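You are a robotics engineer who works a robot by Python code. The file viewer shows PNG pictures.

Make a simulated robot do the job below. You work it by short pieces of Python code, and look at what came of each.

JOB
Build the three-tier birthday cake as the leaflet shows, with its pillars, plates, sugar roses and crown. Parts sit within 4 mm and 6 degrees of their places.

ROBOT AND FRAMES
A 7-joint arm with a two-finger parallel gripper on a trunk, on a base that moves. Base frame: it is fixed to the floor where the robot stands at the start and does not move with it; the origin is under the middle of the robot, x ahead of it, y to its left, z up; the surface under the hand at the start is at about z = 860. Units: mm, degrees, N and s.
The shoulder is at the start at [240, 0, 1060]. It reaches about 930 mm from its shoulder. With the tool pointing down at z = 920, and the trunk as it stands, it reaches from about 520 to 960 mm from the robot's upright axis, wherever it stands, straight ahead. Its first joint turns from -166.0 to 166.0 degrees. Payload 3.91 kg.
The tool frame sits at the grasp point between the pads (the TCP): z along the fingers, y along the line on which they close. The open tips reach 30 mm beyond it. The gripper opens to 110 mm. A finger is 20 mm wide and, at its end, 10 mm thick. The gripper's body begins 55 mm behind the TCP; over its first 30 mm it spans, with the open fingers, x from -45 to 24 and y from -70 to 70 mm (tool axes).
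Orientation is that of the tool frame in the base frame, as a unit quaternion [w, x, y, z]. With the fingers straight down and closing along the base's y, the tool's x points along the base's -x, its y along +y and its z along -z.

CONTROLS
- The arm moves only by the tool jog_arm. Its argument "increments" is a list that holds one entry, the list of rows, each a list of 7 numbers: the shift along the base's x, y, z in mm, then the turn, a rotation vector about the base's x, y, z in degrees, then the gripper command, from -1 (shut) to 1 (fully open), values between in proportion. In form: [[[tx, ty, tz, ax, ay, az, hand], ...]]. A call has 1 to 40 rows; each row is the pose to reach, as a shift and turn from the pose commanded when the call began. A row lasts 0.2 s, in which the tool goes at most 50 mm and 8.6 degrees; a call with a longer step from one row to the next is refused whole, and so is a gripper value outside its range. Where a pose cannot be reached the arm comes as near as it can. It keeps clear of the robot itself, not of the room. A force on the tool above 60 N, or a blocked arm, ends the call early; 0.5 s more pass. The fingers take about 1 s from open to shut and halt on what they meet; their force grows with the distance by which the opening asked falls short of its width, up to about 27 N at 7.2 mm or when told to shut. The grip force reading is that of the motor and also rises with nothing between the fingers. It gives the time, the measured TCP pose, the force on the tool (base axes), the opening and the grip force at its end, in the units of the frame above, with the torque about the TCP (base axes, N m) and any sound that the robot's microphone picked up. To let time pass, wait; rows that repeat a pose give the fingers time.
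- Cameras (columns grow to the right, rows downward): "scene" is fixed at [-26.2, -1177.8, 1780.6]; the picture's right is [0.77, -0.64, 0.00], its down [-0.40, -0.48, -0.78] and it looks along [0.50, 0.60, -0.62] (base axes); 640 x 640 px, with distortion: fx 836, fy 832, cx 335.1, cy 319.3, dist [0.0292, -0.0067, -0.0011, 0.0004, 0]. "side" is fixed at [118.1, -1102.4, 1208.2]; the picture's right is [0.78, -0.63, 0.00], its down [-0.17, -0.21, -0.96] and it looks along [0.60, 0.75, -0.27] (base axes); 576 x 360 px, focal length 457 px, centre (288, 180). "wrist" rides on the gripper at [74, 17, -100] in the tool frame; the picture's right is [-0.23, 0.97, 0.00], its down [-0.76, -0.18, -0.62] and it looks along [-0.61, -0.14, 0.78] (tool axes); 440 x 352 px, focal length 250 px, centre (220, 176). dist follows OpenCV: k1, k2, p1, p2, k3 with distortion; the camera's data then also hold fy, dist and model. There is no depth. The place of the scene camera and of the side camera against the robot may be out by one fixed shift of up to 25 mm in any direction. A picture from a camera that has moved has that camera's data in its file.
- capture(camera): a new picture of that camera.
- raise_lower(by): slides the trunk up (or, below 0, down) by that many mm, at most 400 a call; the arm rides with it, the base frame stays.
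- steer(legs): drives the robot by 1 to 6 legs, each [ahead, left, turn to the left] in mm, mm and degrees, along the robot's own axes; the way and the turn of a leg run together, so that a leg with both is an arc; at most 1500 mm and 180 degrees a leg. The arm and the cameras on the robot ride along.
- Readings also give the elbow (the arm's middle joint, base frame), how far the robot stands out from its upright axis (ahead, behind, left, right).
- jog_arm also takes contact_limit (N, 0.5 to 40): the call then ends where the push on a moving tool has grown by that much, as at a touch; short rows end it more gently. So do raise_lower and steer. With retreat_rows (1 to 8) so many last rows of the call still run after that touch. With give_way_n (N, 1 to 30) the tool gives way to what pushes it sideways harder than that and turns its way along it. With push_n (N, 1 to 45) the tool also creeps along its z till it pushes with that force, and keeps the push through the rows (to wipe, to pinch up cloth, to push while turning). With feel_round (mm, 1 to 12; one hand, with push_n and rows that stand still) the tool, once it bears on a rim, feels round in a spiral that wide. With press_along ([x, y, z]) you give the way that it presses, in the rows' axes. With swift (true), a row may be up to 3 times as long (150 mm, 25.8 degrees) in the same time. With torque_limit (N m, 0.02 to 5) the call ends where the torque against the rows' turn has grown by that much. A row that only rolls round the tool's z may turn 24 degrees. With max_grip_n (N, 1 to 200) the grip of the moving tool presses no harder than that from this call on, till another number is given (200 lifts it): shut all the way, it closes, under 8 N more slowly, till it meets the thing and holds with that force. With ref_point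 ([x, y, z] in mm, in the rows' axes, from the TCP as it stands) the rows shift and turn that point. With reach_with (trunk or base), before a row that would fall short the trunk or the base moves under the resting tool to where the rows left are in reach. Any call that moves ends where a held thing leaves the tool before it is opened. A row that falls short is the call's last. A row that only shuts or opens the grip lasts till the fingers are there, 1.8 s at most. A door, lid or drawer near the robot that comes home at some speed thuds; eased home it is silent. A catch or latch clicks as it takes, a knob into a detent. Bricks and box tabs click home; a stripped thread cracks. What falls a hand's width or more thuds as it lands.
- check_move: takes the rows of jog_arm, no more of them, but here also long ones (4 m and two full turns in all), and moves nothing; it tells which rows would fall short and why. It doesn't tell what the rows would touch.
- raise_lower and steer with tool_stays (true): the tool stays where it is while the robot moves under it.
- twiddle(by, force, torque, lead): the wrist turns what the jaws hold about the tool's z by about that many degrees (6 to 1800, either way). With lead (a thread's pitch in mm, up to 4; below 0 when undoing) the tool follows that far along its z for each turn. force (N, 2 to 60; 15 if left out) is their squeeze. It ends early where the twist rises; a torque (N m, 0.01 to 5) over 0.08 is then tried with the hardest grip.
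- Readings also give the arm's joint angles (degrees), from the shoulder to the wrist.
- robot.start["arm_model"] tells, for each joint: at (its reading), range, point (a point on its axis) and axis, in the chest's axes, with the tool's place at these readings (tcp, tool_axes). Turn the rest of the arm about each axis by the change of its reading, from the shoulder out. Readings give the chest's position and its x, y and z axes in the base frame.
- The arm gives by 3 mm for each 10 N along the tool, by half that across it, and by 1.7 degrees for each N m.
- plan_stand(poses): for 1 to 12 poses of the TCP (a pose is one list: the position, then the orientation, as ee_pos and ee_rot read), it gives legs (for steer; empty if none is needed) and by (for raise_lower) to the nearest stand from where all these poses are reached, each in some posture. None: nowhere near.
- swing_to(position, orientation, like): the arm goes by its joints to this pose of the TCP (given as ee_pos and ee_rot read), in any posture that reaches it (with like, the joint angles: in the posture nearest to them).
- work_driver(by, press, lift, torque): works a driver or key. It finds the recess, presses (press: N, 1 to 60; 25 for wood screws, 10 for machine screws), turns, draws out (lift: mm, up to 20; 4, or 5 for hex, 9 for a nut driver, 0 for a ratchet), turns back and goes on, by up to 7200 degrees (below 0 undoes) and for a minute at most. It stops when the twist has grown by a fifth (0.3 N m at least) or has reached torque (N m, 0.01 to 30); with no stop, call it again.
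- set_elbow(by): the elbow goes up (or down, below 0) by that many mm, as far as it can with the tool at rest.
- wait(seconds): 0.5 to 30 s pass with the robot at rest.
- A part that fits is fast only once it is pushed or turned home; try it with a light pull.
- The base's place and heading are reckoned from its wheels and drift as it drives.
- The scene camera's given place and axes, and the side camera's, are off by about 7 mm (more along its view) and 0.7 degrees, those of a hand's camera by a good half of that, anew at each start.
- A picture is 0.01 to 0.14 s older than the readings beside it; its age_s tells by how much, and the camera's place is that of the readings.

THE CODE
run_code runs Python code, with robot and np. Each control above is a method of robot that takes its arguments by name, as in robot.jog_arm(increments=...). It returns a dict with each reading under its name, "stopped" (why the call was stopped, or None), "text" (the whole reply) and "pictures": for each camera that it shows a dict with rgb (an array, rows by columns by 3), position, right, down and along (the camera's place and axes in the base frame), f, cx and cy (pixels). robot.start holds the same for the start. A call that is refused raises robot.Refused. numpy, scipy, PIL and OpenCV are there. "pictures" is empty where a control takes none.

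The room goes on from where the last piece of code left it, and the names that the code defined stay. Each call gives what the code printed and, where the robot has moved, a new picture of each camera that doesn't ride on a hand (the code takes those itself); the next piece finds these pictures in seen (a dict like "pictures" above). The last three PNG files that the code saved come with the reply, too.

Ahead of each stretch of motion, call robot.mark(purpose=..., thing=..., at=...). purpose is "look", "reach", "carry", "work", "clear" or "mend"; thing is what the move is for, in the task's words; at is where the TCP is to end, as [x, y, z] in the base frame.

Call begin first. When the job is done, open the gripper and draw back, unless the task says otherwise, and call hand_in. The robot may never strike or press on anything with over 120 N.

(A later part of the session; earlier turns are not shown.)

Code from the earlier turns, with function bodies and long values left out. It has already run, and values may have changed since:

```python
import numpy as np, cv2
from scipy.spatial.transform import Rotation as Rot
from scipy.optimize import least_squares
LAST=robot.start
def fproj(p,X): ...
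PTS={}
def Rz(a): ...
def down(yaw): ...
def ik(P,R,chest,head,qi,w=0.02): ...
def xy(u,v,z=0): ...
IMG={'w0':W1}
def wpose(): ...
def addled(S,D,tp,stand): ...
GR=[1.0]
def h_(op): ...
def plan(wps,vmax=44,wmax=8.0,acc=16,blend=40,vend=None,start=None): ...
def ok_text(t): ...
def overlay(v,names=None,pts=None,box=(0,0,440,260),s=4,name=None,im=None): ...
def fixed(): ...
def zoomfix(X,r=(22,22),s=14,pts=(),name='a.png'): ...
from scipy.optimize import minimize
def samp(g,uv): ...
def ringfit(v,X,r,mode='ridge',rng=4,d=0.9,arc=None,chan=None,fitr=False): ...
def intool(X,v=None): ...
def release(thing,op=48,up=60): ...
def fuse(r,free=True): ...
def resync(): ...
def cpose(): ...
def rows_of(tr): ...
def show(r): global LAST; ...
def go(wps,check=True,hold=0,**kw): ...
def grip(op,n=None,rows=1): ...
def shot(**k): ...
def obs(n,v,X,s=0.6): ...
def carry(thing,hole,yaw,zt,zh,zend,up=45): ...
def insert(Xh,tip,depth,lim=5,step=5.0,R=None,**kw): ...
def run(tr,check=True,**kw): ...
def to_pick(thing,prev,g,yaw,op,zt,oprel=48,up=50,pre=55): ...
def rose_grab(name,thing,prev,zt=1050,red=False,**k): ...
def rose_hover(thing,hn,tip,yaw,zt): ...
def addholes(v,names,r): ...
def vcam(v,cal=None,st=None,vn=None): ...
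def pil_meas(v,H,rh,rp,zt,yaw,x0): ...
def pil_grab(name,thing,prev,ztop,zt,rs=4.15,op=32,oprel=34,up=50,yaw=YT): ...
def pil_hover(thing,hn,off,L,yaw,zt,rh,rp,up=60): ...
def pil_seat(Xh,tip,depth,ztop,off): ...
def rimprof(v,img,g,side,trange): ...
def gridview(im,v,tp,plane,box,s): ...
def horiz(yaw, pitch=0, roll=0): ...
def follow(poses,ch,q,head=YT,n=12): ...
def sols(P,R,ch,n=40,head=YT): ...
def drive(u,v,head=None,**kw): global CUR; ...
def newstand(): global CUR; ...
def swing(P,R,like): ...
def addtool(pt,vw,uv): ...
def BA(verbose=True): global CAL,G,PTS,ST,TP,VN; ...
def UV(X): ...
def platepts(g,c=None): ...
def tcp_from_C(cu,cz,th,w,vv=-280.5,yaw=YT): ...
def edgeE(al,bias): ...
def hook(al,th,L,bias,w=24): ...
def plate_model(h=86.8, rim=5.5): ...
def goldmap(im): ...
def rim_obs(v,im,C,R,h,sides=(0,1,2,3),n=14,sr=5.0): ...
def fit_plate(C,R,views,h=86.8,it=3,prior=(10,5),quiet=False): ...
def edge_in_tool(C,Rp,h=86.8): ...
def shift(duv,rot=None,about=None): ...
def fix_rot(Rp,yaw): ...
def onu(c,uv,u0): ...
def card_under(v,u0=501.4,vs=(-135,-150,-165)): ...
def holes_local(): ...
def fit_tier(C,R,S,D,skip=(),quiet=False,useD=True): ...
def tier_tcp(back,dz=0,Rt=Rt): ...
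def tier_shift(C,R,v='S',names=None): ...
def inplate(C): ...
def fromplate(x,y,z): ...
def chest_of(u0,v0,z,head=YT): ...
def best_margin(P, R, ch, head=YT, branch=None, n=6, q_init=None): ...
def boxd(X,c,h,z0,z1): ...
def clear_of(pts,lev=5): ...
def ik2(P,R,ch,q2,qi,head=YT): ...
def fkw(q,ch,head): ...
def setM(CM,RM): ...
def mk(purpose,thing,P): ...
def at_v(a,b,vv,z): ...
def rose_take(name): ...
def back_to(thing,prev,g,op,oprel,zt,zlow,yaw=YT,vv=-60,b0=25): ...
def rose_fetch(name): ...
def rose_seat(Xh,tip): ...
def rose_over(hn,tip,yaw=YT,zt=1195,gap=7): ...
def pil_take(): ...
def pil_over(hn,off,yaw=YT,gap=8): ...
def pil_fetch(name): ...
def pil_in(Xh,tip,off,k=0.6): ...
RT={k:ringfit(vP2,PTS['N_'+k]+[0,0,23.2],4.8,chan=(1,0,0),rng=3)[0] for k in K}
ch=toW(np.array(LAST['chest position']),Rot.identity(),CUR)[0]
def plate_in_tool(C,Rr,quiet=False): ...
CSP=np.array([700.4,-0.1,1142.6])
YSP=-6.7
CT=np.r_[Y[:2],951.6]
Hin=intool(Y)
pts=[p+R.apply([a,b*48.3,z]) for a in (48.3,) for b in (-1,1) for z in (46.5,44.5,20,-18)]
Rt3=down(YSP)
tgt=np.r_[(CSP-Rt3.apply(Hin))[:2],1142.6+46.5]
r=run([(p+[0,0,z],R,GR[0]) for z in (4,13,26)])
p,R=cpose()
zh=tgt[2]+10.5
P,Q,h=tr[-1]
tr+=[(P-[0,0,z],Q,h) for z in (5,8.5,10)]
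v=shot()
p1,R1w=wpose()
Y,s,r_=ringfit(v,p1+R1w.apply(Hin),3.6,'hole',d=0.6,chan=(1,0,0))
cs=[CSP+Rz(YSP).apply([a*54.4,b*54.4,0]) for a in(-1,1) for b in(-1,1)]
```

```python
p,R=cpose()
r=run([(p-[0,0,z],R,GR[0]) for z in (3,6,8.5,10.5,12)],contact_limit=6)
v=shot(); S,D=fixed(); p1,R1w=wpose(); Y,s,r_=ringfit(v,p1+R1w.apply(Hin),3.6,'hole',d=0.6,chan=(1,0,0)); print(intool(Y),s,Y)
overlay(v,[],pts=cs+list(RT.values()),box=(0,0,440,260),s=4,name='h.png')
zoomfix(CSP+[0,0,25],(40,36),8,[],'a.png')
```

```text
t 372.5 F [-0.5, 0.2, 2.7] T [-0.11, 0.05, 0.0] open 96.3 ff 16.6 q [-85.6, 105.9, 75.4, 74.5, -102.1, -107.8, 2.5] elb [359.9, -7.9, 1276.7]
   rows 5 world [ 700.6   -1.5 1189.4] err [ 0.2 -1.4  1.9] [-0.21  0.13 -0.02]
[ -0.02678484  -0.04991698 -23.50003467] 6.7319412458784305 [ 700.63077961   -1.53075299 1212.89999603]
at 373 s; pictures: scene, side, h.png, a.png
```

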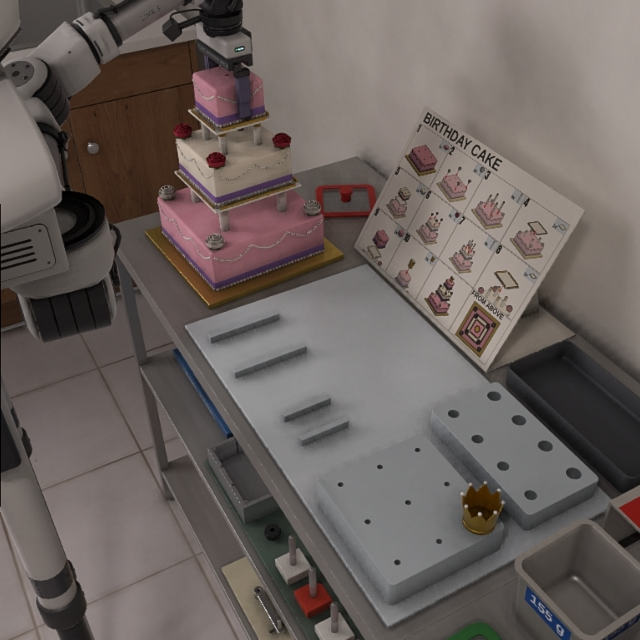

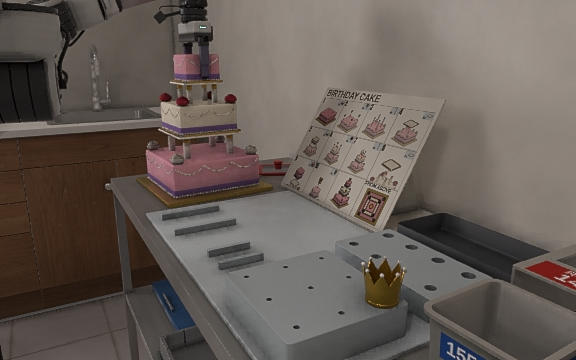

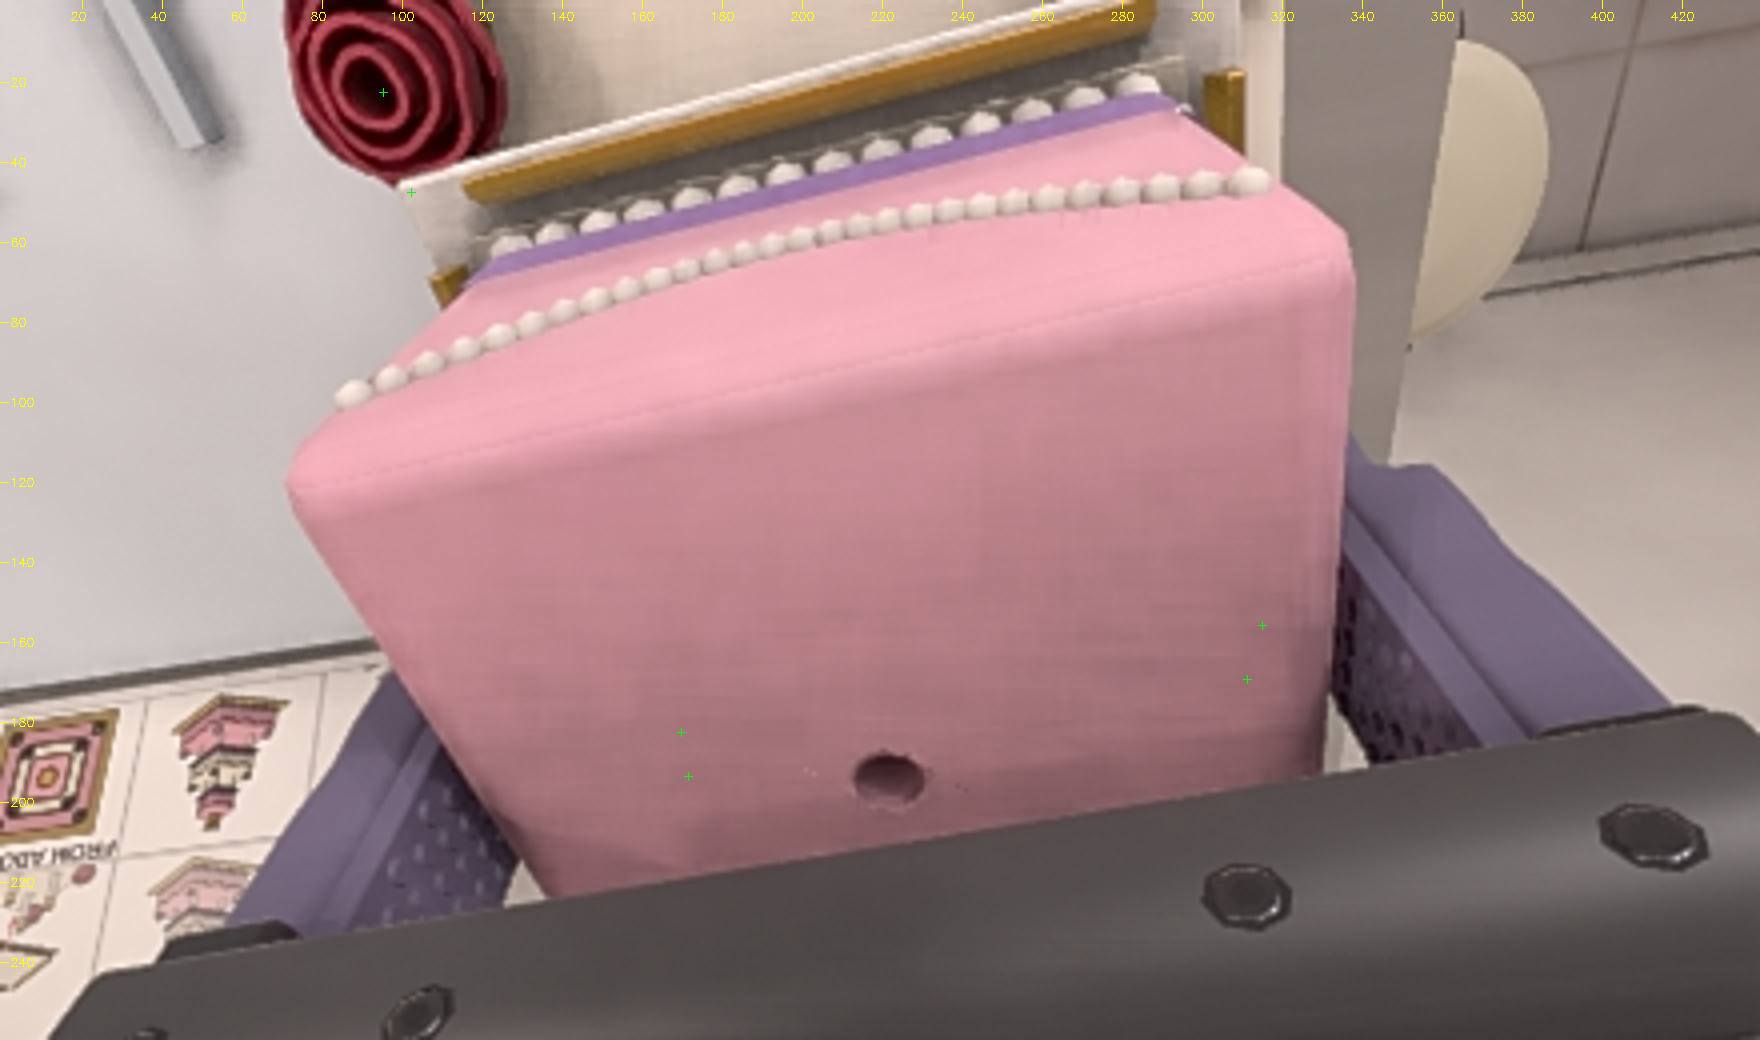

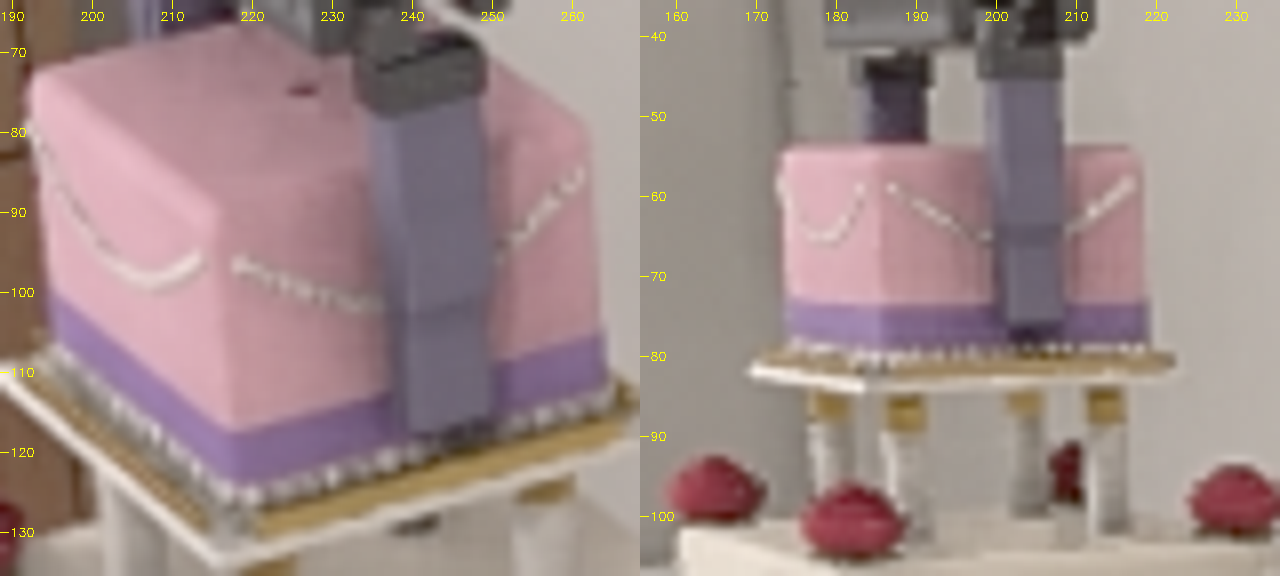

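```python
p,R=cpose()
mk('clear','top tier',np.r_[p[:2],1262]); grip(110)
v=shot(); p1,R1w=wpose(); Y,s,r_=ringfit(v,p1+R1w.apply(Hin),3.6,'hole',d=0.6,chan=(1,0,0)); print(intool(Y),s,Y)
for z in (1295,1305,1320,1335):
    print(z,robot.check_move(increments=[rows_of([(np.r_[p[:2],zz],R,GR[0]) for zz in np.linspace(p[2],z,5)[1:]])])['text'])
Cp=np.array([PTS['C%d'%i] for i in range(8)]); cc=Cp.mean(0); print(cc,np.linalg.norm((Cp-cc)[:,:2],axis=1).round(1),Cp[:,2].round(1))
an=np.degrees(np.arctan2((Cp-cc)[:,1],(Cp-cc)[:,0])); print(an.round(1),((an+22.5)%45-22.5).round(1))
S,D=fixed(); zoomfix(cc-[0,0,25],(36,36),10,[cc,cc-[0,0,47]],'a.png')
```

```text
t 374.9 F [-0.6, 0.1, 0.4] T [0.02, 0.01, -0.01] open 110.0 ff 0.0 q [-85.4, 106.2, 75.0, 73.9, -102.3, -108.4, 2.7] elb [358.1, -8.5, 1277.9]
    ['mean force: [-0.09, -0.16, -0.21]']
[  4.29885554   1.29601828 -23.49781914] 8.856579970107662 [ 696.49038828    1.05473886 1216.7998045 ]
1295 would fall short: row 4 (row 4: the arm would meet the robot's body; short by 9.0 mm and 0.0 degrees; another posture of the arm reaches the last pose; with reach_with the robot looks for a place from which the rows are in reach)
1305 would fall short: row 4 (row 4: the arm would meet the robot's body; short by 19.0 mm and 0.0 degrees; another posture of the arm reaches the last pose; with reach_with the robot looks for a place from which the rows are in reach)
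1320 would fall short: row 4 (row 4: the arm would meet the robot's body; short by 34.0 mm and 0.0 degrees; another posture of the arm reaches the last pose; with reach_with the robot looks for a place from which the rows are in reach)
1335 would fall short: row 3, 4 (row 3: the arm would meet the robot's body; short by 12.0 mm and 0.0 degrees; another posture of the arm reaches the last pose; with reach_with the robot looks for a place from which the rows are in reach)
[ 530.45228751 -777.71636355  959.11260073] [25.7 25.4 25.4 25.4 25.4 25.3 25.3 25.2] [959.  958.7 959.  959.3 959.2 959.  959.  959.6]
[  34.6  -10.3  -55.4 -100.6 -145.6  169.4  124.8   80. ] [-10.4 -10.3 -10.4 -10.6 -10.6 -10.6 -10.2 -10. ]
at 375 s; pictures: scene, side, a.png
```

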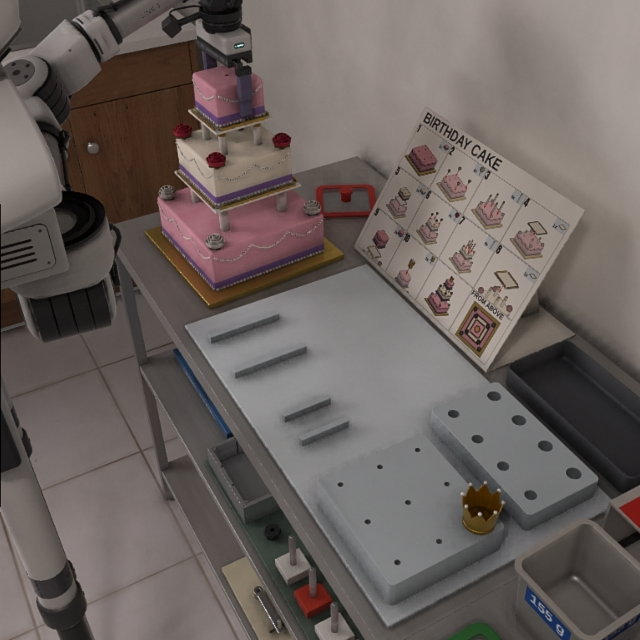

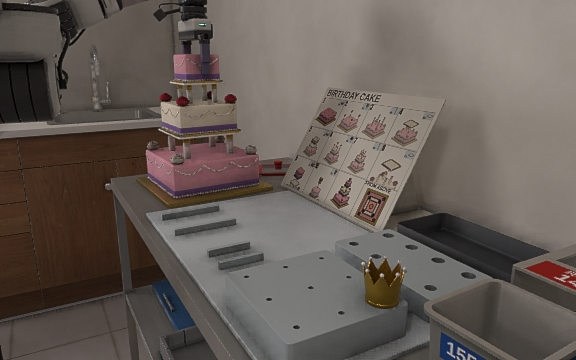

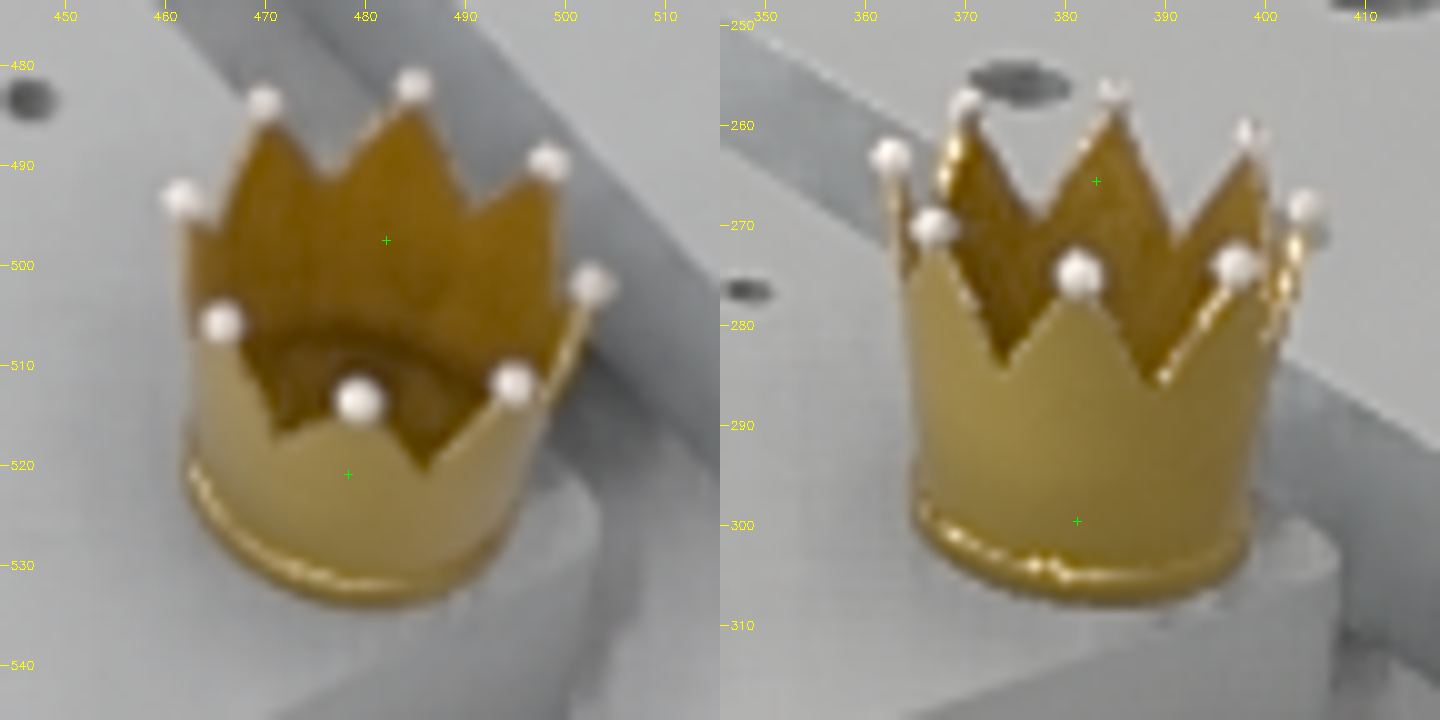

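```python
def lean(yaw,th): return Rz(yaw)*Rot.from_euler('y',180-th,degrees=True)
print(LAST['text'])
resync(); p,R=cpose()
Y,s,r_=ringfit(v,np.r_[p[:2],1212.7],3.6,'hole',d=0.6,chan=(1,0,0)); print('hole',Y,s)
for th in (10,15,20,25):
    tr=[(np.r_[p[:2],1260],R,GR[0]),(np.r_[p[:2],1275],lean(YSP,th),GR[0])]+[(np.r_[p[:2],z],lean(YSP,th),GR[0]) for z in (1300,1340,1380)]
    print(th,robot.check_move(increments=[rows_of(tr)])['text'])
```

```text
clock: 374.9
ee_pos: [700.6, 2.4, 1193.3]
ee_rot: [-0.001, 0.06, 0.998, -0.002]
wrist_force: [-0.6, 0.1, 0.4]
mean force: [-0.09, -0.16, -0.21]
wrist_torque: [0.02, 0.01, -0.01]
opening: 110.0
finger_force: 0.0
joint angles: [-85.4, 106.2, 75.0, 73.9, -102.3, -108.4, 2.7]
elbow: [358.1, -8.5, 1277.9]
joints allow a turn about the tool's z of: [170.0, -120.0]
trunk travel left (down, up): [-685.0, -2.0]
robot x, y, heading: [-0.7, -278.1, -11.2]
stands out: [680.0, 340.0, 487.0, 340.0]
chest position: [134.4, -308.5, 1169.3]
chest axes: [[0.9801, -0.1983, 0.0001], [0.1983, 0.9801, 0.0001], [-0.0001, -0.0001, 1.0]]
hole [ 699.84674939   -0.09047361 1212.7       ] 8.901503001226232
10 would fall short: row 5 (row 5: the arm would meet the robot's body; short by 33.0 mm and 0.0 degrees; no clear posture reaches the last pose from here; it does with the base 0.0 mm ahead and 300.0 to the left; it does with the tool turned by [15.0, -2.0, 3.0] degrees about the base axes; with reach_with the robot looks for a place from which the rows are in reach)
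15 every row is in reach
20 every row is in reach
25 every row is in reach
at 375 s; pictures: scene, side
```

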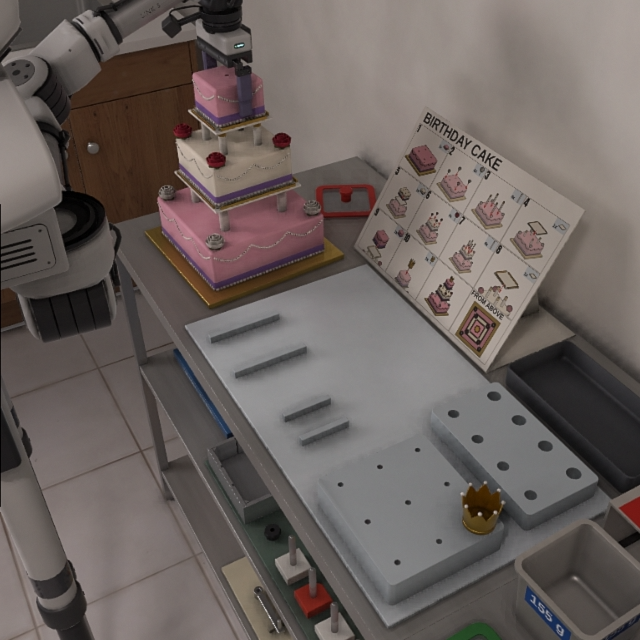

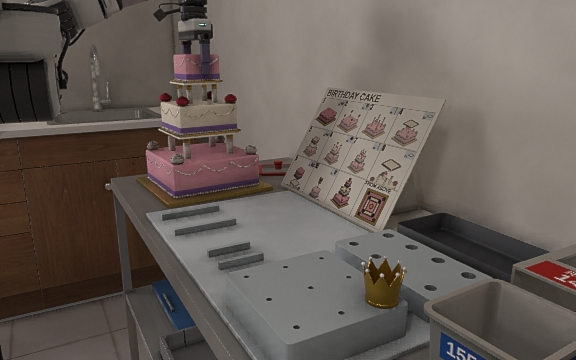

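```python
r=robot.capture(camera='wrist'); print(r['text'][:900])
YC=-10.4; TH=15
Rg=lean(YC,TH)
gC=np.r_[cc[:2],947]
p,R=cpose()
back=Rg.apply([0,0,-1])
wps=[(np.r_[p[:2],1268],None,None,14),(at_v(p,gC,-40,1272),None,None,90),(gC+[0,0,95]+xy(-8,0),Rg,76,45),(gC,None,None)]
tr=plan(wps,start=cpose(),vend=6)
q=np.array(LAST['joint angles'],float)
for P,Q,h in tr:
    q,e,pts=ik(P,Q,ch,-11,q,w=0.05); print(UV(P).round(0),q.round(0),round(e,1),int(clear_of(pts,5)),round(h,2))
print(robot.check_move(increments=[rows_of(tr)])['text'])
```

```text
taken
[ 690.  123. 1204.] [ -85.  107.   75.   73. -103. -109.    3.] 0.0 161 1.0
[ 690.  123. 1231.] [ -83.  109.   74.   69. -104. -112.    4.] 0.0 181 1.0
[ 689.  117. 1267.] [ -82.  112.   73.   65. -105. -114.    5.] 0.0 206 1.0
[ 688.   75. 1269.] [ -83.  113.   70.   74. -108. -114.   -2.] 0.0 211 1.0
[ 686.   32. 1270.] [ -84.  113.   69.   81. -112. -113.  -10.] 0.0 218 1.0
[ 685.  -11. 1268.] [ -84.  114.   67.   87. -115. -112.  -17.] 0.0 225 1.0
[ 683.  -52. 1262.] [ -84.  114.   66.   93. -117. -110.  -23.] 0.0 231 0.99
[ 681.  -94. 1252.] [ -84.  114.   65.   99. -119. -107.  -30.] 0.0 238 0.95
[ 679. -134. 1238.] [ -82.  114.   65.  105. -120. -103.  -36.] 0.0 243 0.91
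[ 677. -175. 1223.] [ -80.  115.   65.  110. -121. -100.  -42.] 0.0 249 0.87
[ 675. -215. 1208.] [ -78.  116.   66.  114. -121.  -96.  -48.] 0.0 253 0.83
[ 673. -255. 1194.] [ -74.  117.   67.  118. -120.  -92.  -54.] 0.0 256 0.79
[ 671. -296. 1179.] [ -69.  118.   69.  120. -120.  -89.  -60.] 0.0 256 0.75
[ 669. -336. 1164.] [ -64.  120.   71.  122. -119.  -85.  -66.] 0.0 253 0.71
[ 667. -377. 1149.] [ -58.  122.   74.  123. -117.  -82.  -71.] 0.0 250 0.67
[ 665. -417. 1135.] [ -51.  123.   78.  123. -115.  -79.  -77.] 0.0 254 0.63
[ 663. -458. 1120.] [ -43.  124.   82.  122. -113.  -77.  -82.] 0.0 266 0.59
[ 660. -498. 1105.] [ -35.  124.   86.  120. -111.  -76.  -88.] 0.0 283 0.55
[ 658. -539. 1090.] [ -26.  124.   90.  118. -108.  -75.  -92.] 0.0 307 0.51
[ 656. -579. 1076.] [ -18.  123.   94.  114. -106.  -75.  -96.] 0.0 336 0.47
[ 654. -619. 1061.] [ -10.  121.   98.  110. -103.  -75.  -99.] 0.0 367 0.43
[ 653. -654. 1042.] [  -3.  119.  102.  106. -101.  -75. -101.] 0.0 388 0.39
[ 655. -670. 1011.] [   0.  116.  105.  104.  -97.  -73. -103.] 0.0 394 0.38
[ 657. -671.  974.] [   2.  113.  109.  104.  -94.  -71. -104.] 0.0 392 0.38
[ 659. -671.  953.] [   2.  111.  110.  104.  -91.  -69. -105.] 0.0 391 0.38
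[ 660. -671.  947.] [   2.  111.  111.  104.  -91.  -69. -105.] 0.0 391 0.38
every row is in reach
at 375 s; pictures: scene, side
```

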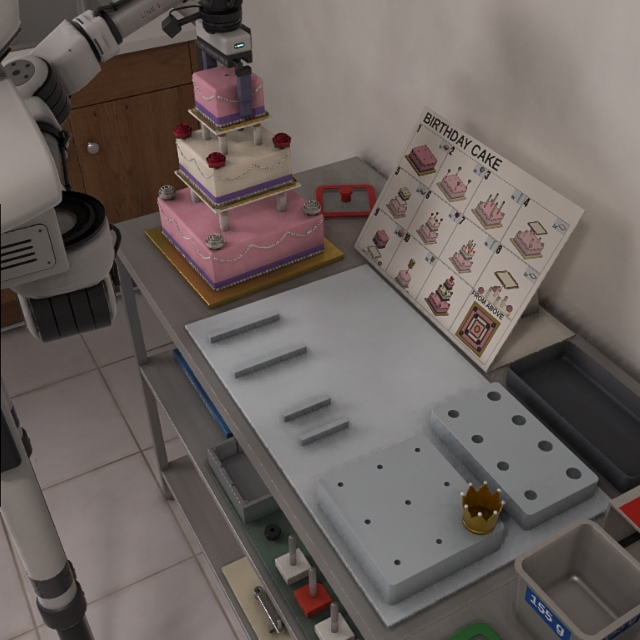

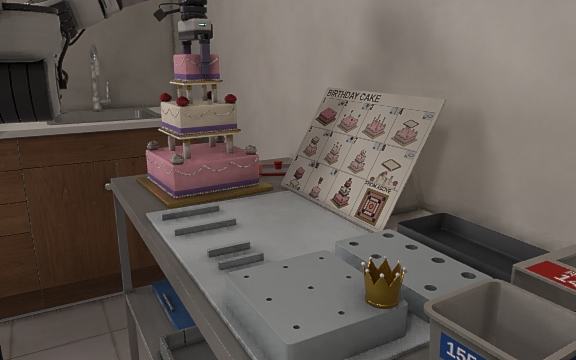

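```python
p,R=cpose()
go([(np.r_[p[:2],1268],None,None)],vend=12)
v=shot(); vTop=v; Y,s,r_=ringfit(v,np.r_[p[:2],1212.7],3.6,'hole',d=0.6,chan=(1,0,0)); print('hole',Y,s)
overlay(v,[],pts=cs+list(RT.values())+[Y],box=(0,0,440,260),s=4,name='g.png')
if abs(wpose()[0][2]-1268)>3: resync()
p,R=cpose()
mk('reach','crown',gC)
hov=gC+[0,0,55]
go([(at_v(p,gC,-30,1268),lean(YSP,8),None,90),(gC+[0,0,110],Rg,76,45),(hov,None,None)],vend=8)
v=shot(); S,D=fixed()
overlay(v,['C%d'%i for i in range(8)],box=(60,0,400,240),s=5,name='h.png')
```

```text
t 376.7 F [0.6, 0.3, -0.4] T [0.02, 0.02, -0.03] open 110.0 ff 0.1 q [-82.1, 111.7, 72.8, 64.9, -103.9, -114.0, 6.2] elb [371.4, -26.1, 1310.4]
   rows 4 world [ 699.4    1.2 1262.2] err [-1.2  2.  -5.8] [0. 0. 0.]
hole [ 701.16188878   -0.19461408 1212.7       ] 10.406135104226538
t 382.0 F [0.1, 1.0, 0.0] T [0.02, -0.01, -0.02] open 75.8 ff 0.0 q [-1.9, 101.0, 94.4, 103.1, -85.0, -86.7, -102.2] elb [576.4, -423.1, 1231.6]
   rows 23 world [ 530.8 -778.3 1001.7] err [ 0.4 -0.6 -0.3] [ 0.34 -0.15  0.02]
at 382 s; pictures: scene, side, g.png, h.png
```

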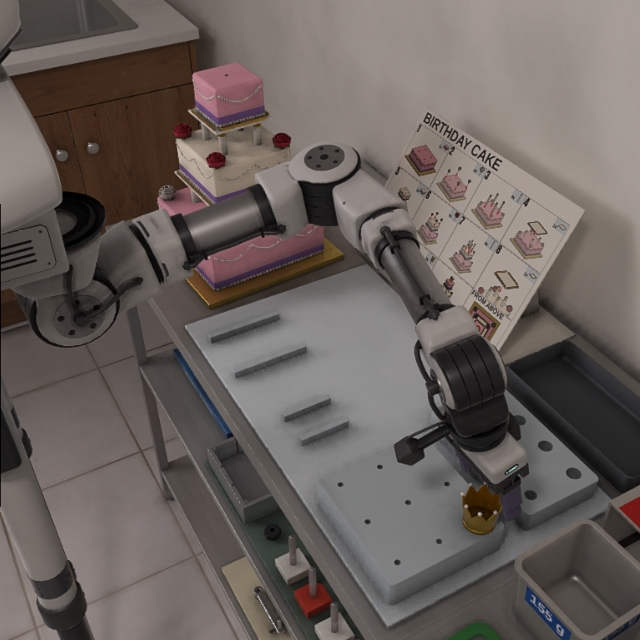

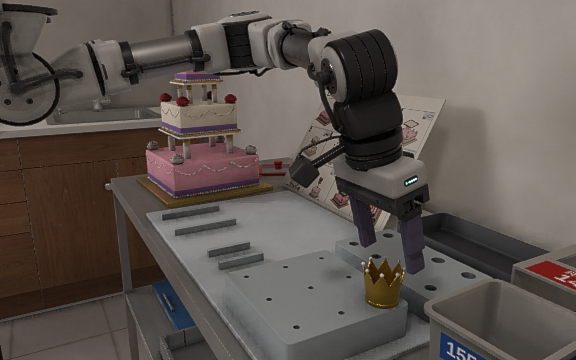

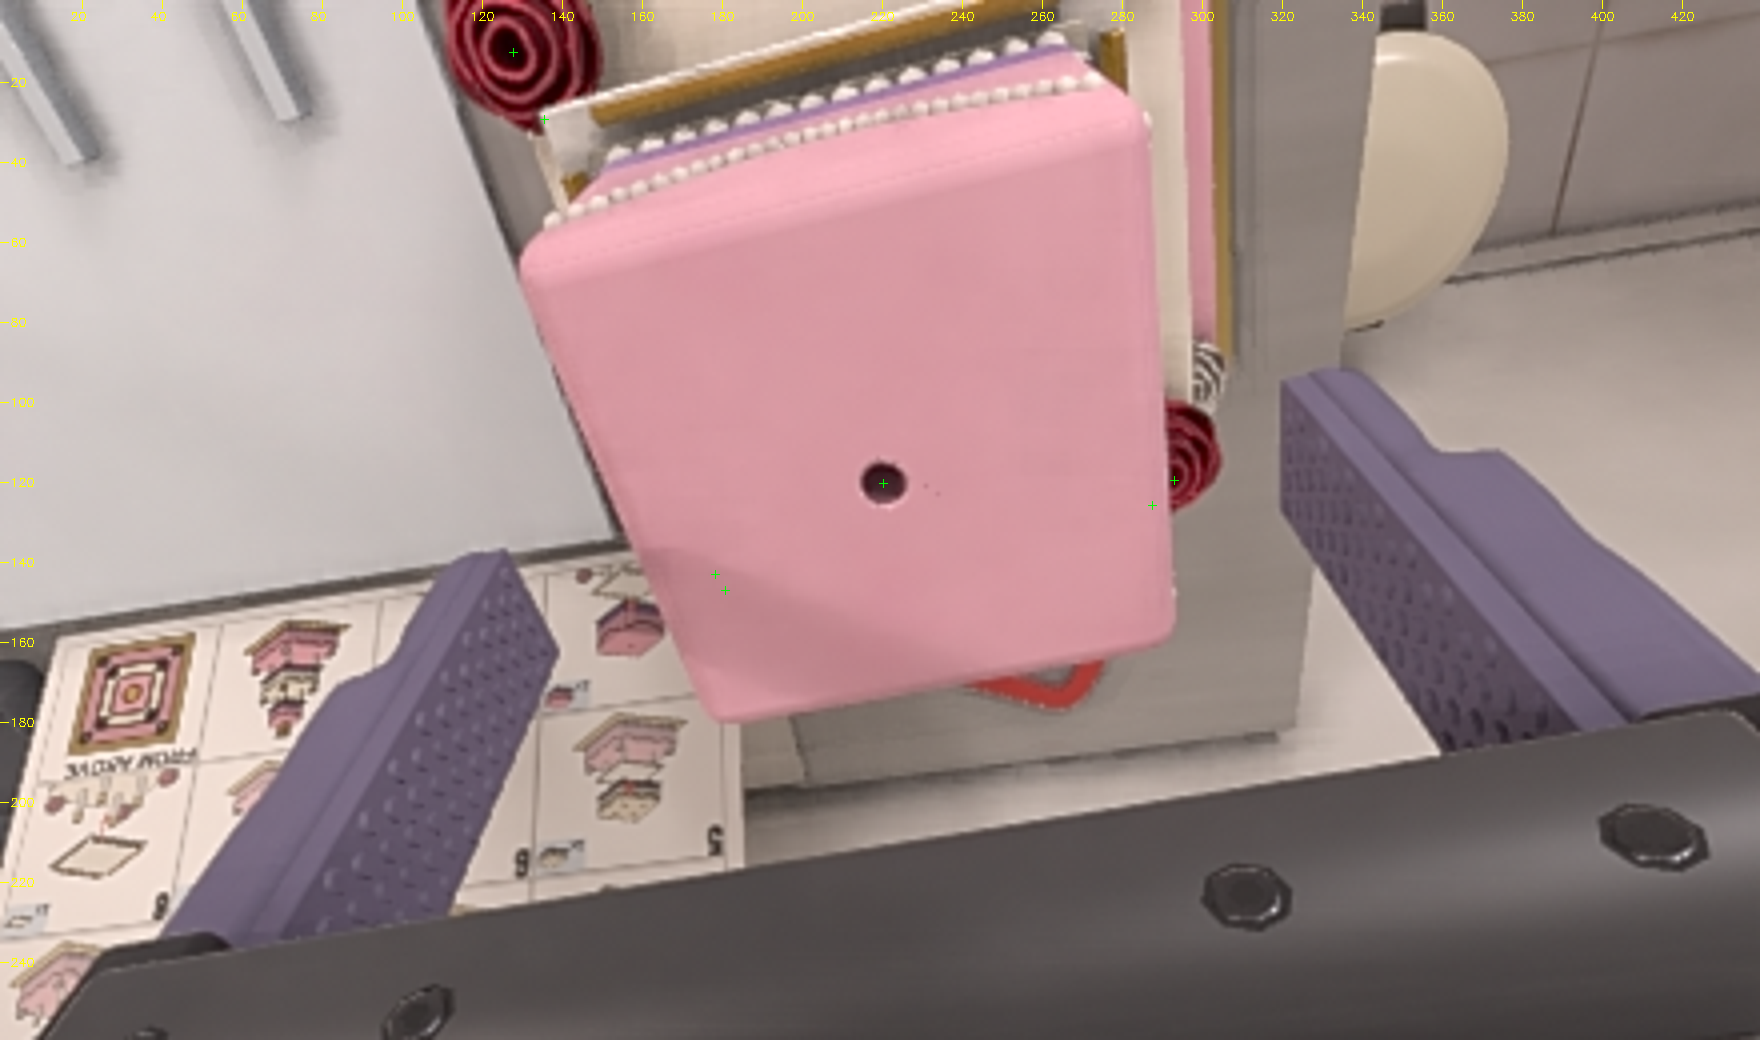

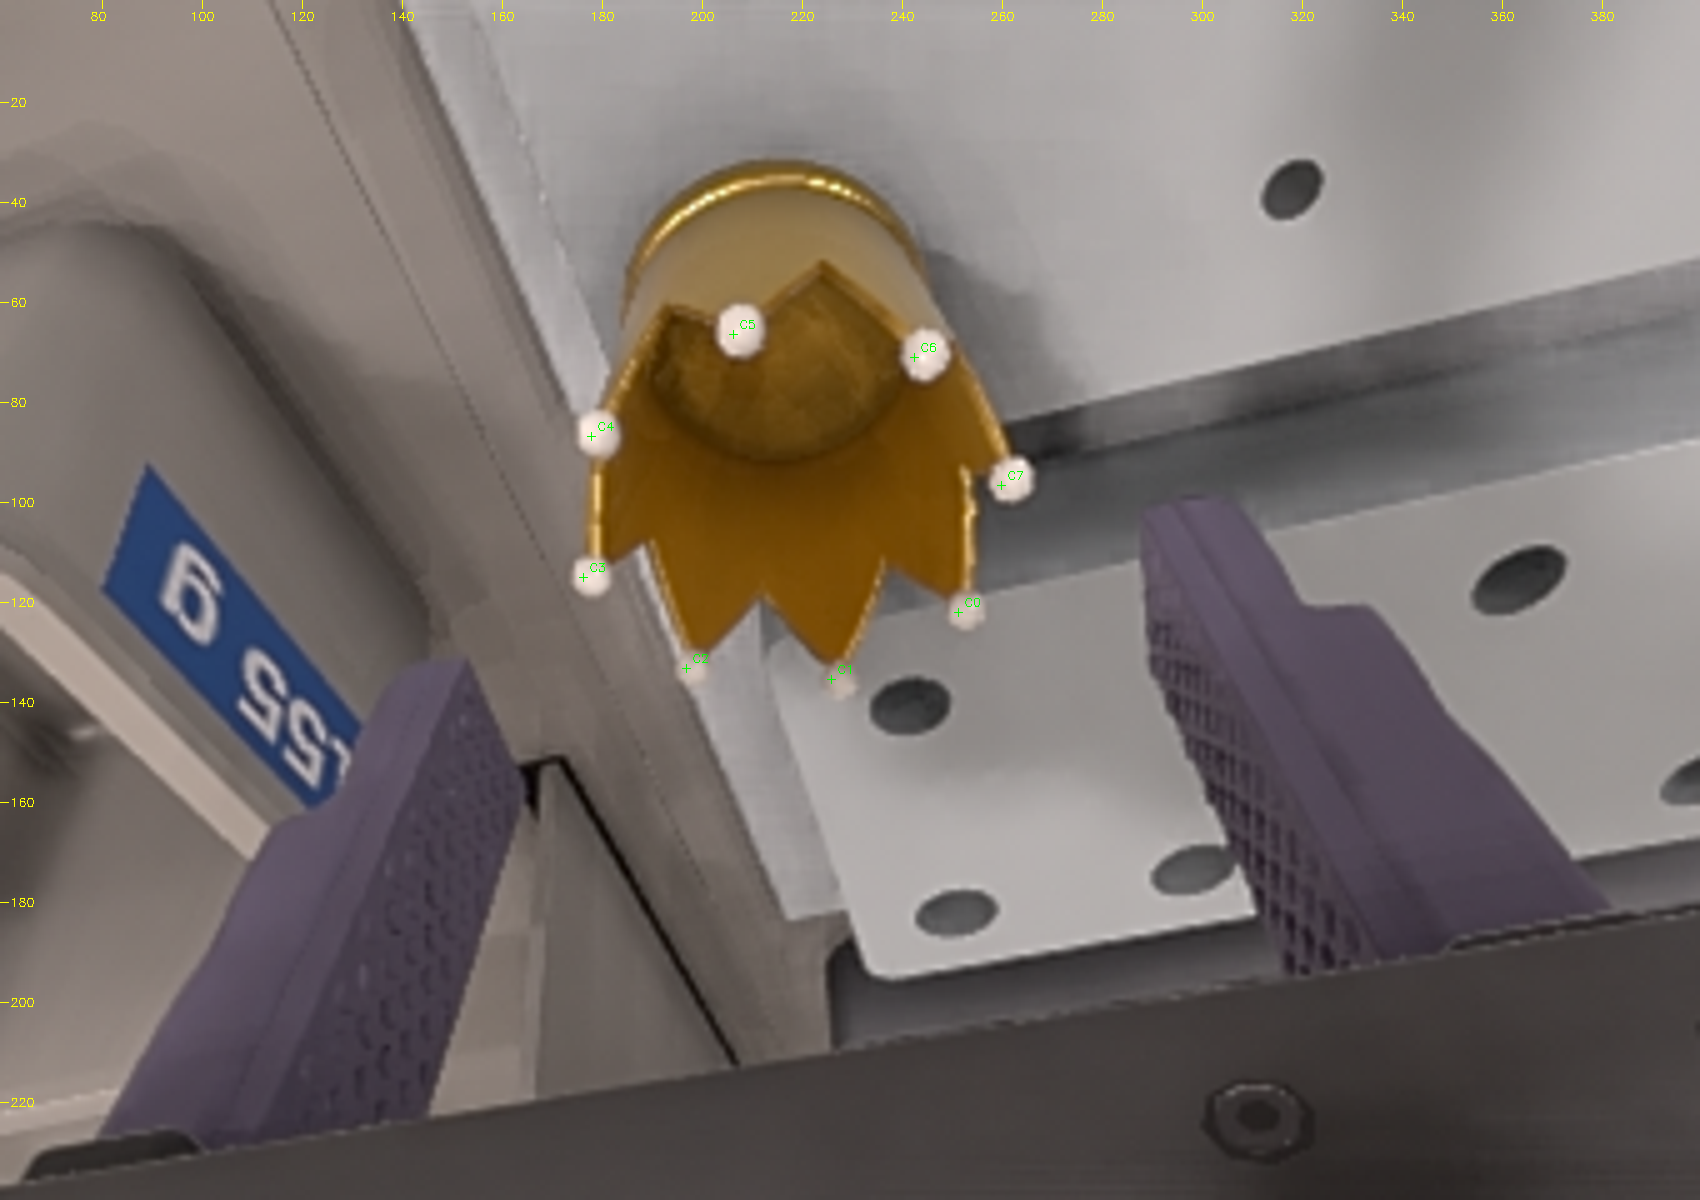

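```python
PL_=np.array([Rz(45-45*i).apply([25.4,0,0]) for i in range(8)])   # pearls in the crown's frame (origin: centre of the pearl ring)
def pearl(v,X):
    c=vcam(v); g=IMG[v]['f32']; g=np.minimum(g[...,2],g[...,0]); u=fproj(c,X)[0]; rp=2.3*c['f']/((X-c['position'])@c['along'])
    th=np.linspace(0,2*np.pi,24,endpoint=False); Uc=np.c_[np.cos(th),np.sin(th)]
    def sc(x): 
        s=samp(g,x+Uc*(rp-0.9))-samp(g,x+Uc*(rp+1.1)); return -np.mean(np.sign(s)*np.sqrt(np.abs(s)))
    b=min((sc(u+[i,j]),i,j) for i in np.arange(-5,5.1,0.7) for j in np.arange(-5,5.1,0.7))
    s=minimize(sc,u+b[1:],method='Nelder-Mead',options=dict(xatol=0.02,fatol=1e-3,initial_simplex=np.vstack([u+b[1:],u+b[1:]+0.5*np.eye(2)])))
    return s.x,-s.fun
def crown_fit(v,C,R,idx=range(8),pr=(10,3),smin=4.5):
    ob=[(i,*pearl(v,C+R.apply(PL_[i]))) for i in idx]; ob=[o for o in ob if o[2]>smin]; c=vcam(v)
    def res(x):
        Q=Rot.from_rotvec(np.radians(x[3:]))*R
        return np.r_[((fproj(c,C+x[:3]+Q.apply(PL_[[o[0] for o in ob]]))-[o[1] for o in ob])/0.3).ravel(),x[:3]/pr[0],x[3:]/pr[1]]
    s=least_squares(res,np.zeros(6),loss='soft_l1'); C=C+s.x[:3]; R=Rot.from_rotvec(np.radians(s.x[3:]))*R
    print('pearls',[(o[0],round(o[2],1)) for o in ob],'rms',np.sqrt(np.mean(s.fun**2)).round(2),C.round(2),R.as_euler('ZYX',degrees=True).round(2),'in tool',intool(C,v).round(2))
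    return C,R
Cc,Rc=crown_fit(v,cc,Rz(YC),pr=(10,0.3))
p,R=cpose(); pm,_=wpose()
d=np.r_[(Cc-pm)[:2],(Cc[2]-12)-pm[2]]; print(d)
go([(p+d*[1,1,0.5],None,None,10),(p+d,None,None)],vend=6,vmax=25)
v=shot(); Cc,Rc=crown_fit(v,Cc,Rc,pr=(10,0.3))
overlay(v,[],pts=list(Cc+Rc.apply(PL_)),box=(60,0,400,240),s=5,name='h.png')
```

```text
pearls [(0, np.float64(6.8)), (2, np.float64(5.7)), (3, np.float64(9.1)), (4, np.float64(9.3)), (5, np.float64(10.4)), (6, np.float64(10.1)), (7, np.float64(10.3))] rms 0.44 [ 530.17 -776.65  959.62] [-10.3    0.02  -0.01] in tool [11.88  1.21 40.38]
[ -0.67752082   1.6297663  -54.07579828]
t 383.1 F [-0.5, 0.0, -0.1] T [-0.02, -0.01, -0.01] open 75.8 ff 0.0 q [-1.4, 97.0, 99.2, 103.7, -80.0, -83.2, -104.1] elb [577.7, -425.7, 1206.8]
   rows 4 world [ 529.5 -776.9  947.8] err [-0.5 -0.5  0.1] [ 0.14 -0.06  0.01]
pearls [(1, np.float64(5.1)), (2, np.float64(6.1)), (3, np.float64(6.9)), (4, np.float64(9.2)), (5, np.float64(10.5)), (6, np.float64(9.7))] rms 2.34 [ 529.89 -777.44  958.78] [-10.15  -0.05  -0.08] in tool [ -3.28  -0.42 -10.49]
at 383 s; pictures: scene, side, h.png
```

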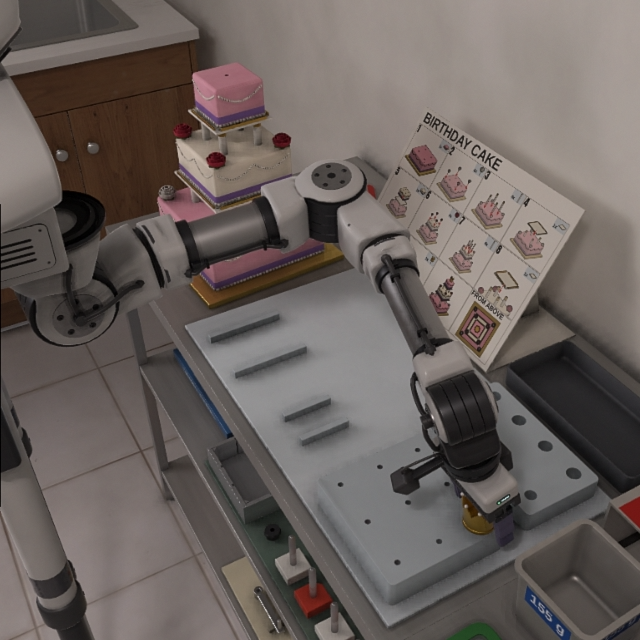

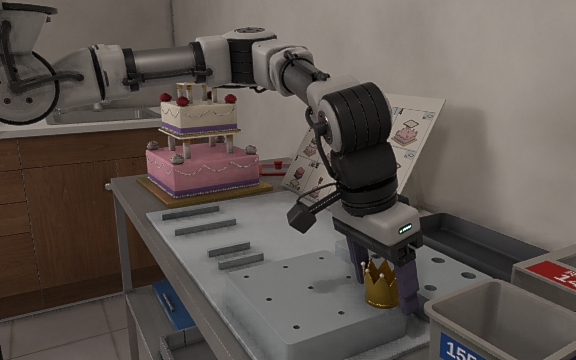

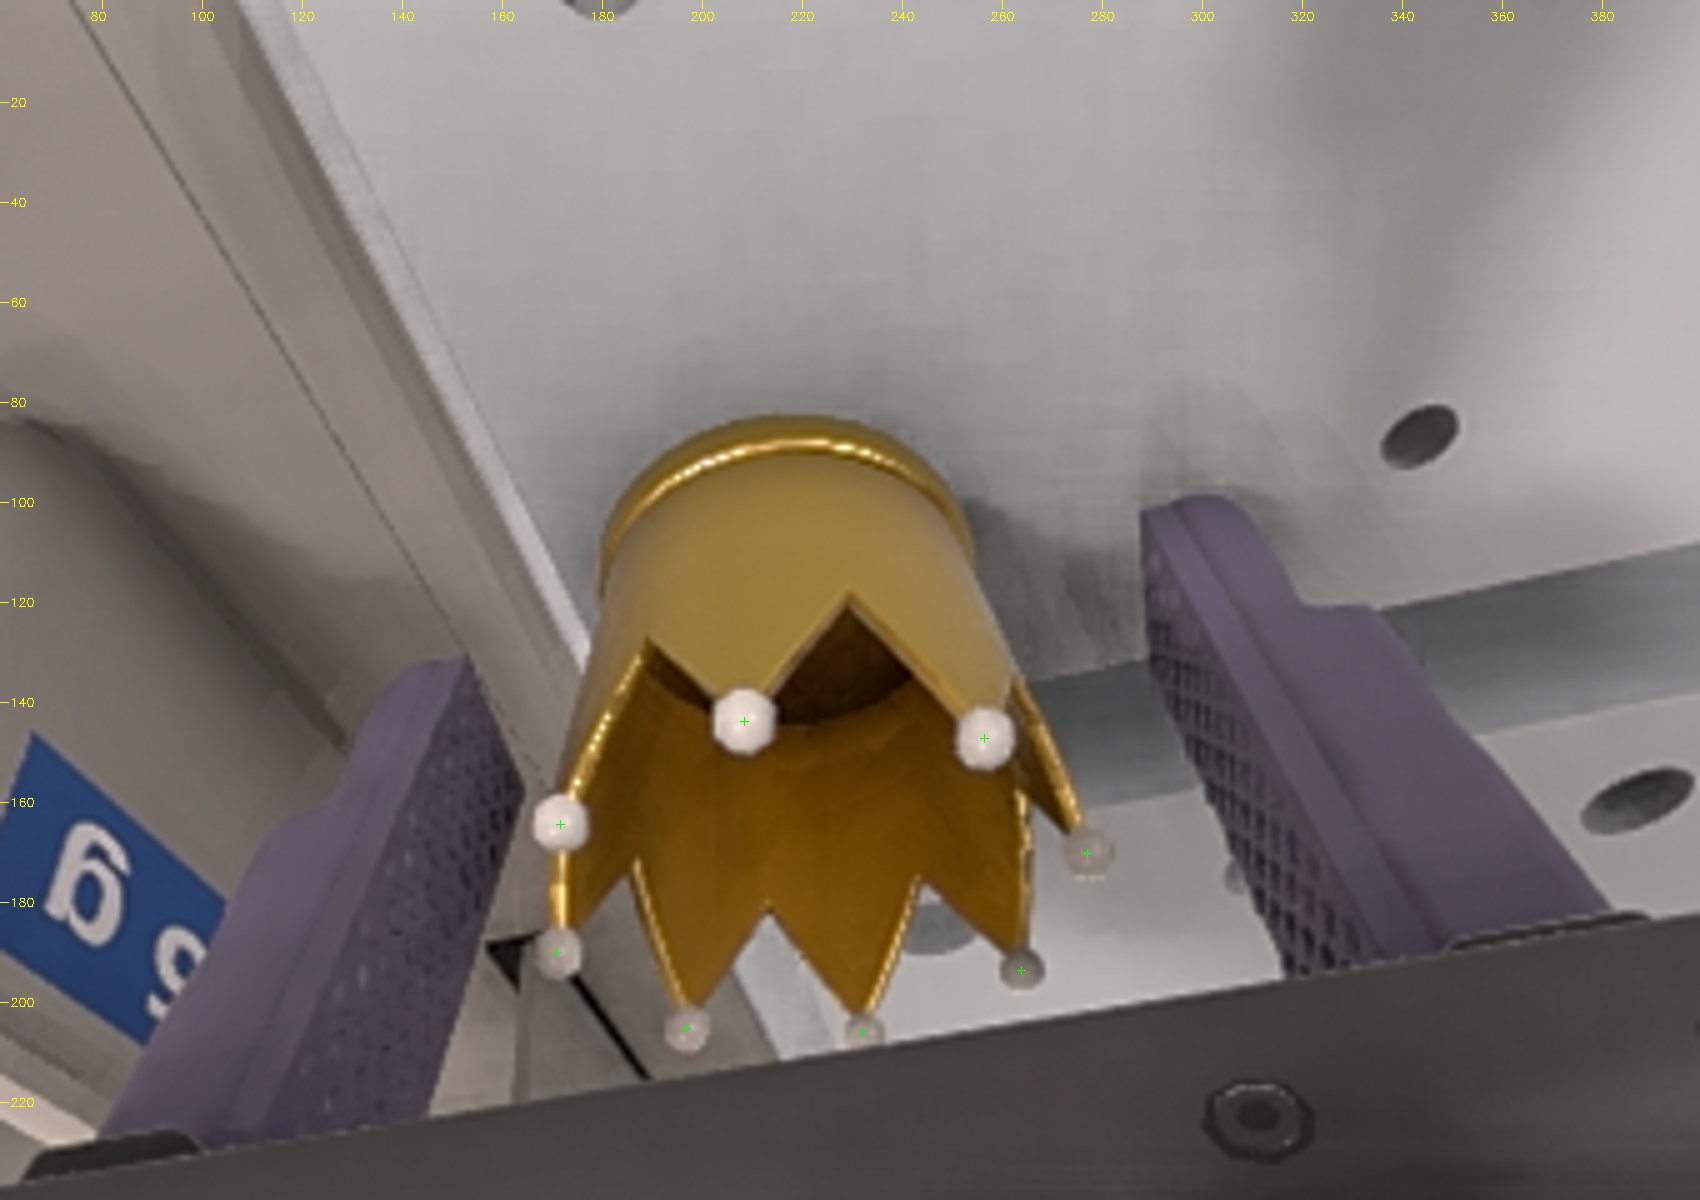

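```python
r=grip(0,10)
v=shot(); vC0=v; Cc,Rc=crown_fit(v,Cc,Rc,idx=(2,3,4,5,6),pr=(10,1.0))
overlay(v,[],pts=list(Cc+Rc.apply(PL_)),box=(120,40,340,230),s=6,name='h.png')
S,D=fixed(); zoomfix(cc-[0,0,25],(36,36),10,[],'a.png')
```

```text
t 385.8 F [0.0, 0.0, 0.1] T [0.0, -0.01, -0.03] open 51.2 ff 8.2 q [-1.5, 97.0, 99.2, 103.7, -80.0, -83.2, -104.1] elb [577.7, -425.7, 1206.8]
    ['mean force: [-0.05, -0.04, 0.15]']
pearls [(3, np.float64(4.9)), (4, np.float64(9.5)), (5, np.float64(9.8)), (6, np.float64(9.4))] rms 0.47 [ 529.94 -776.59  958.95] [-9.6  -0.1   0.42] in tool [ -3.29   0.24 -10.76]
at 386 s; pictures: scene, side, h.png, a.png
```

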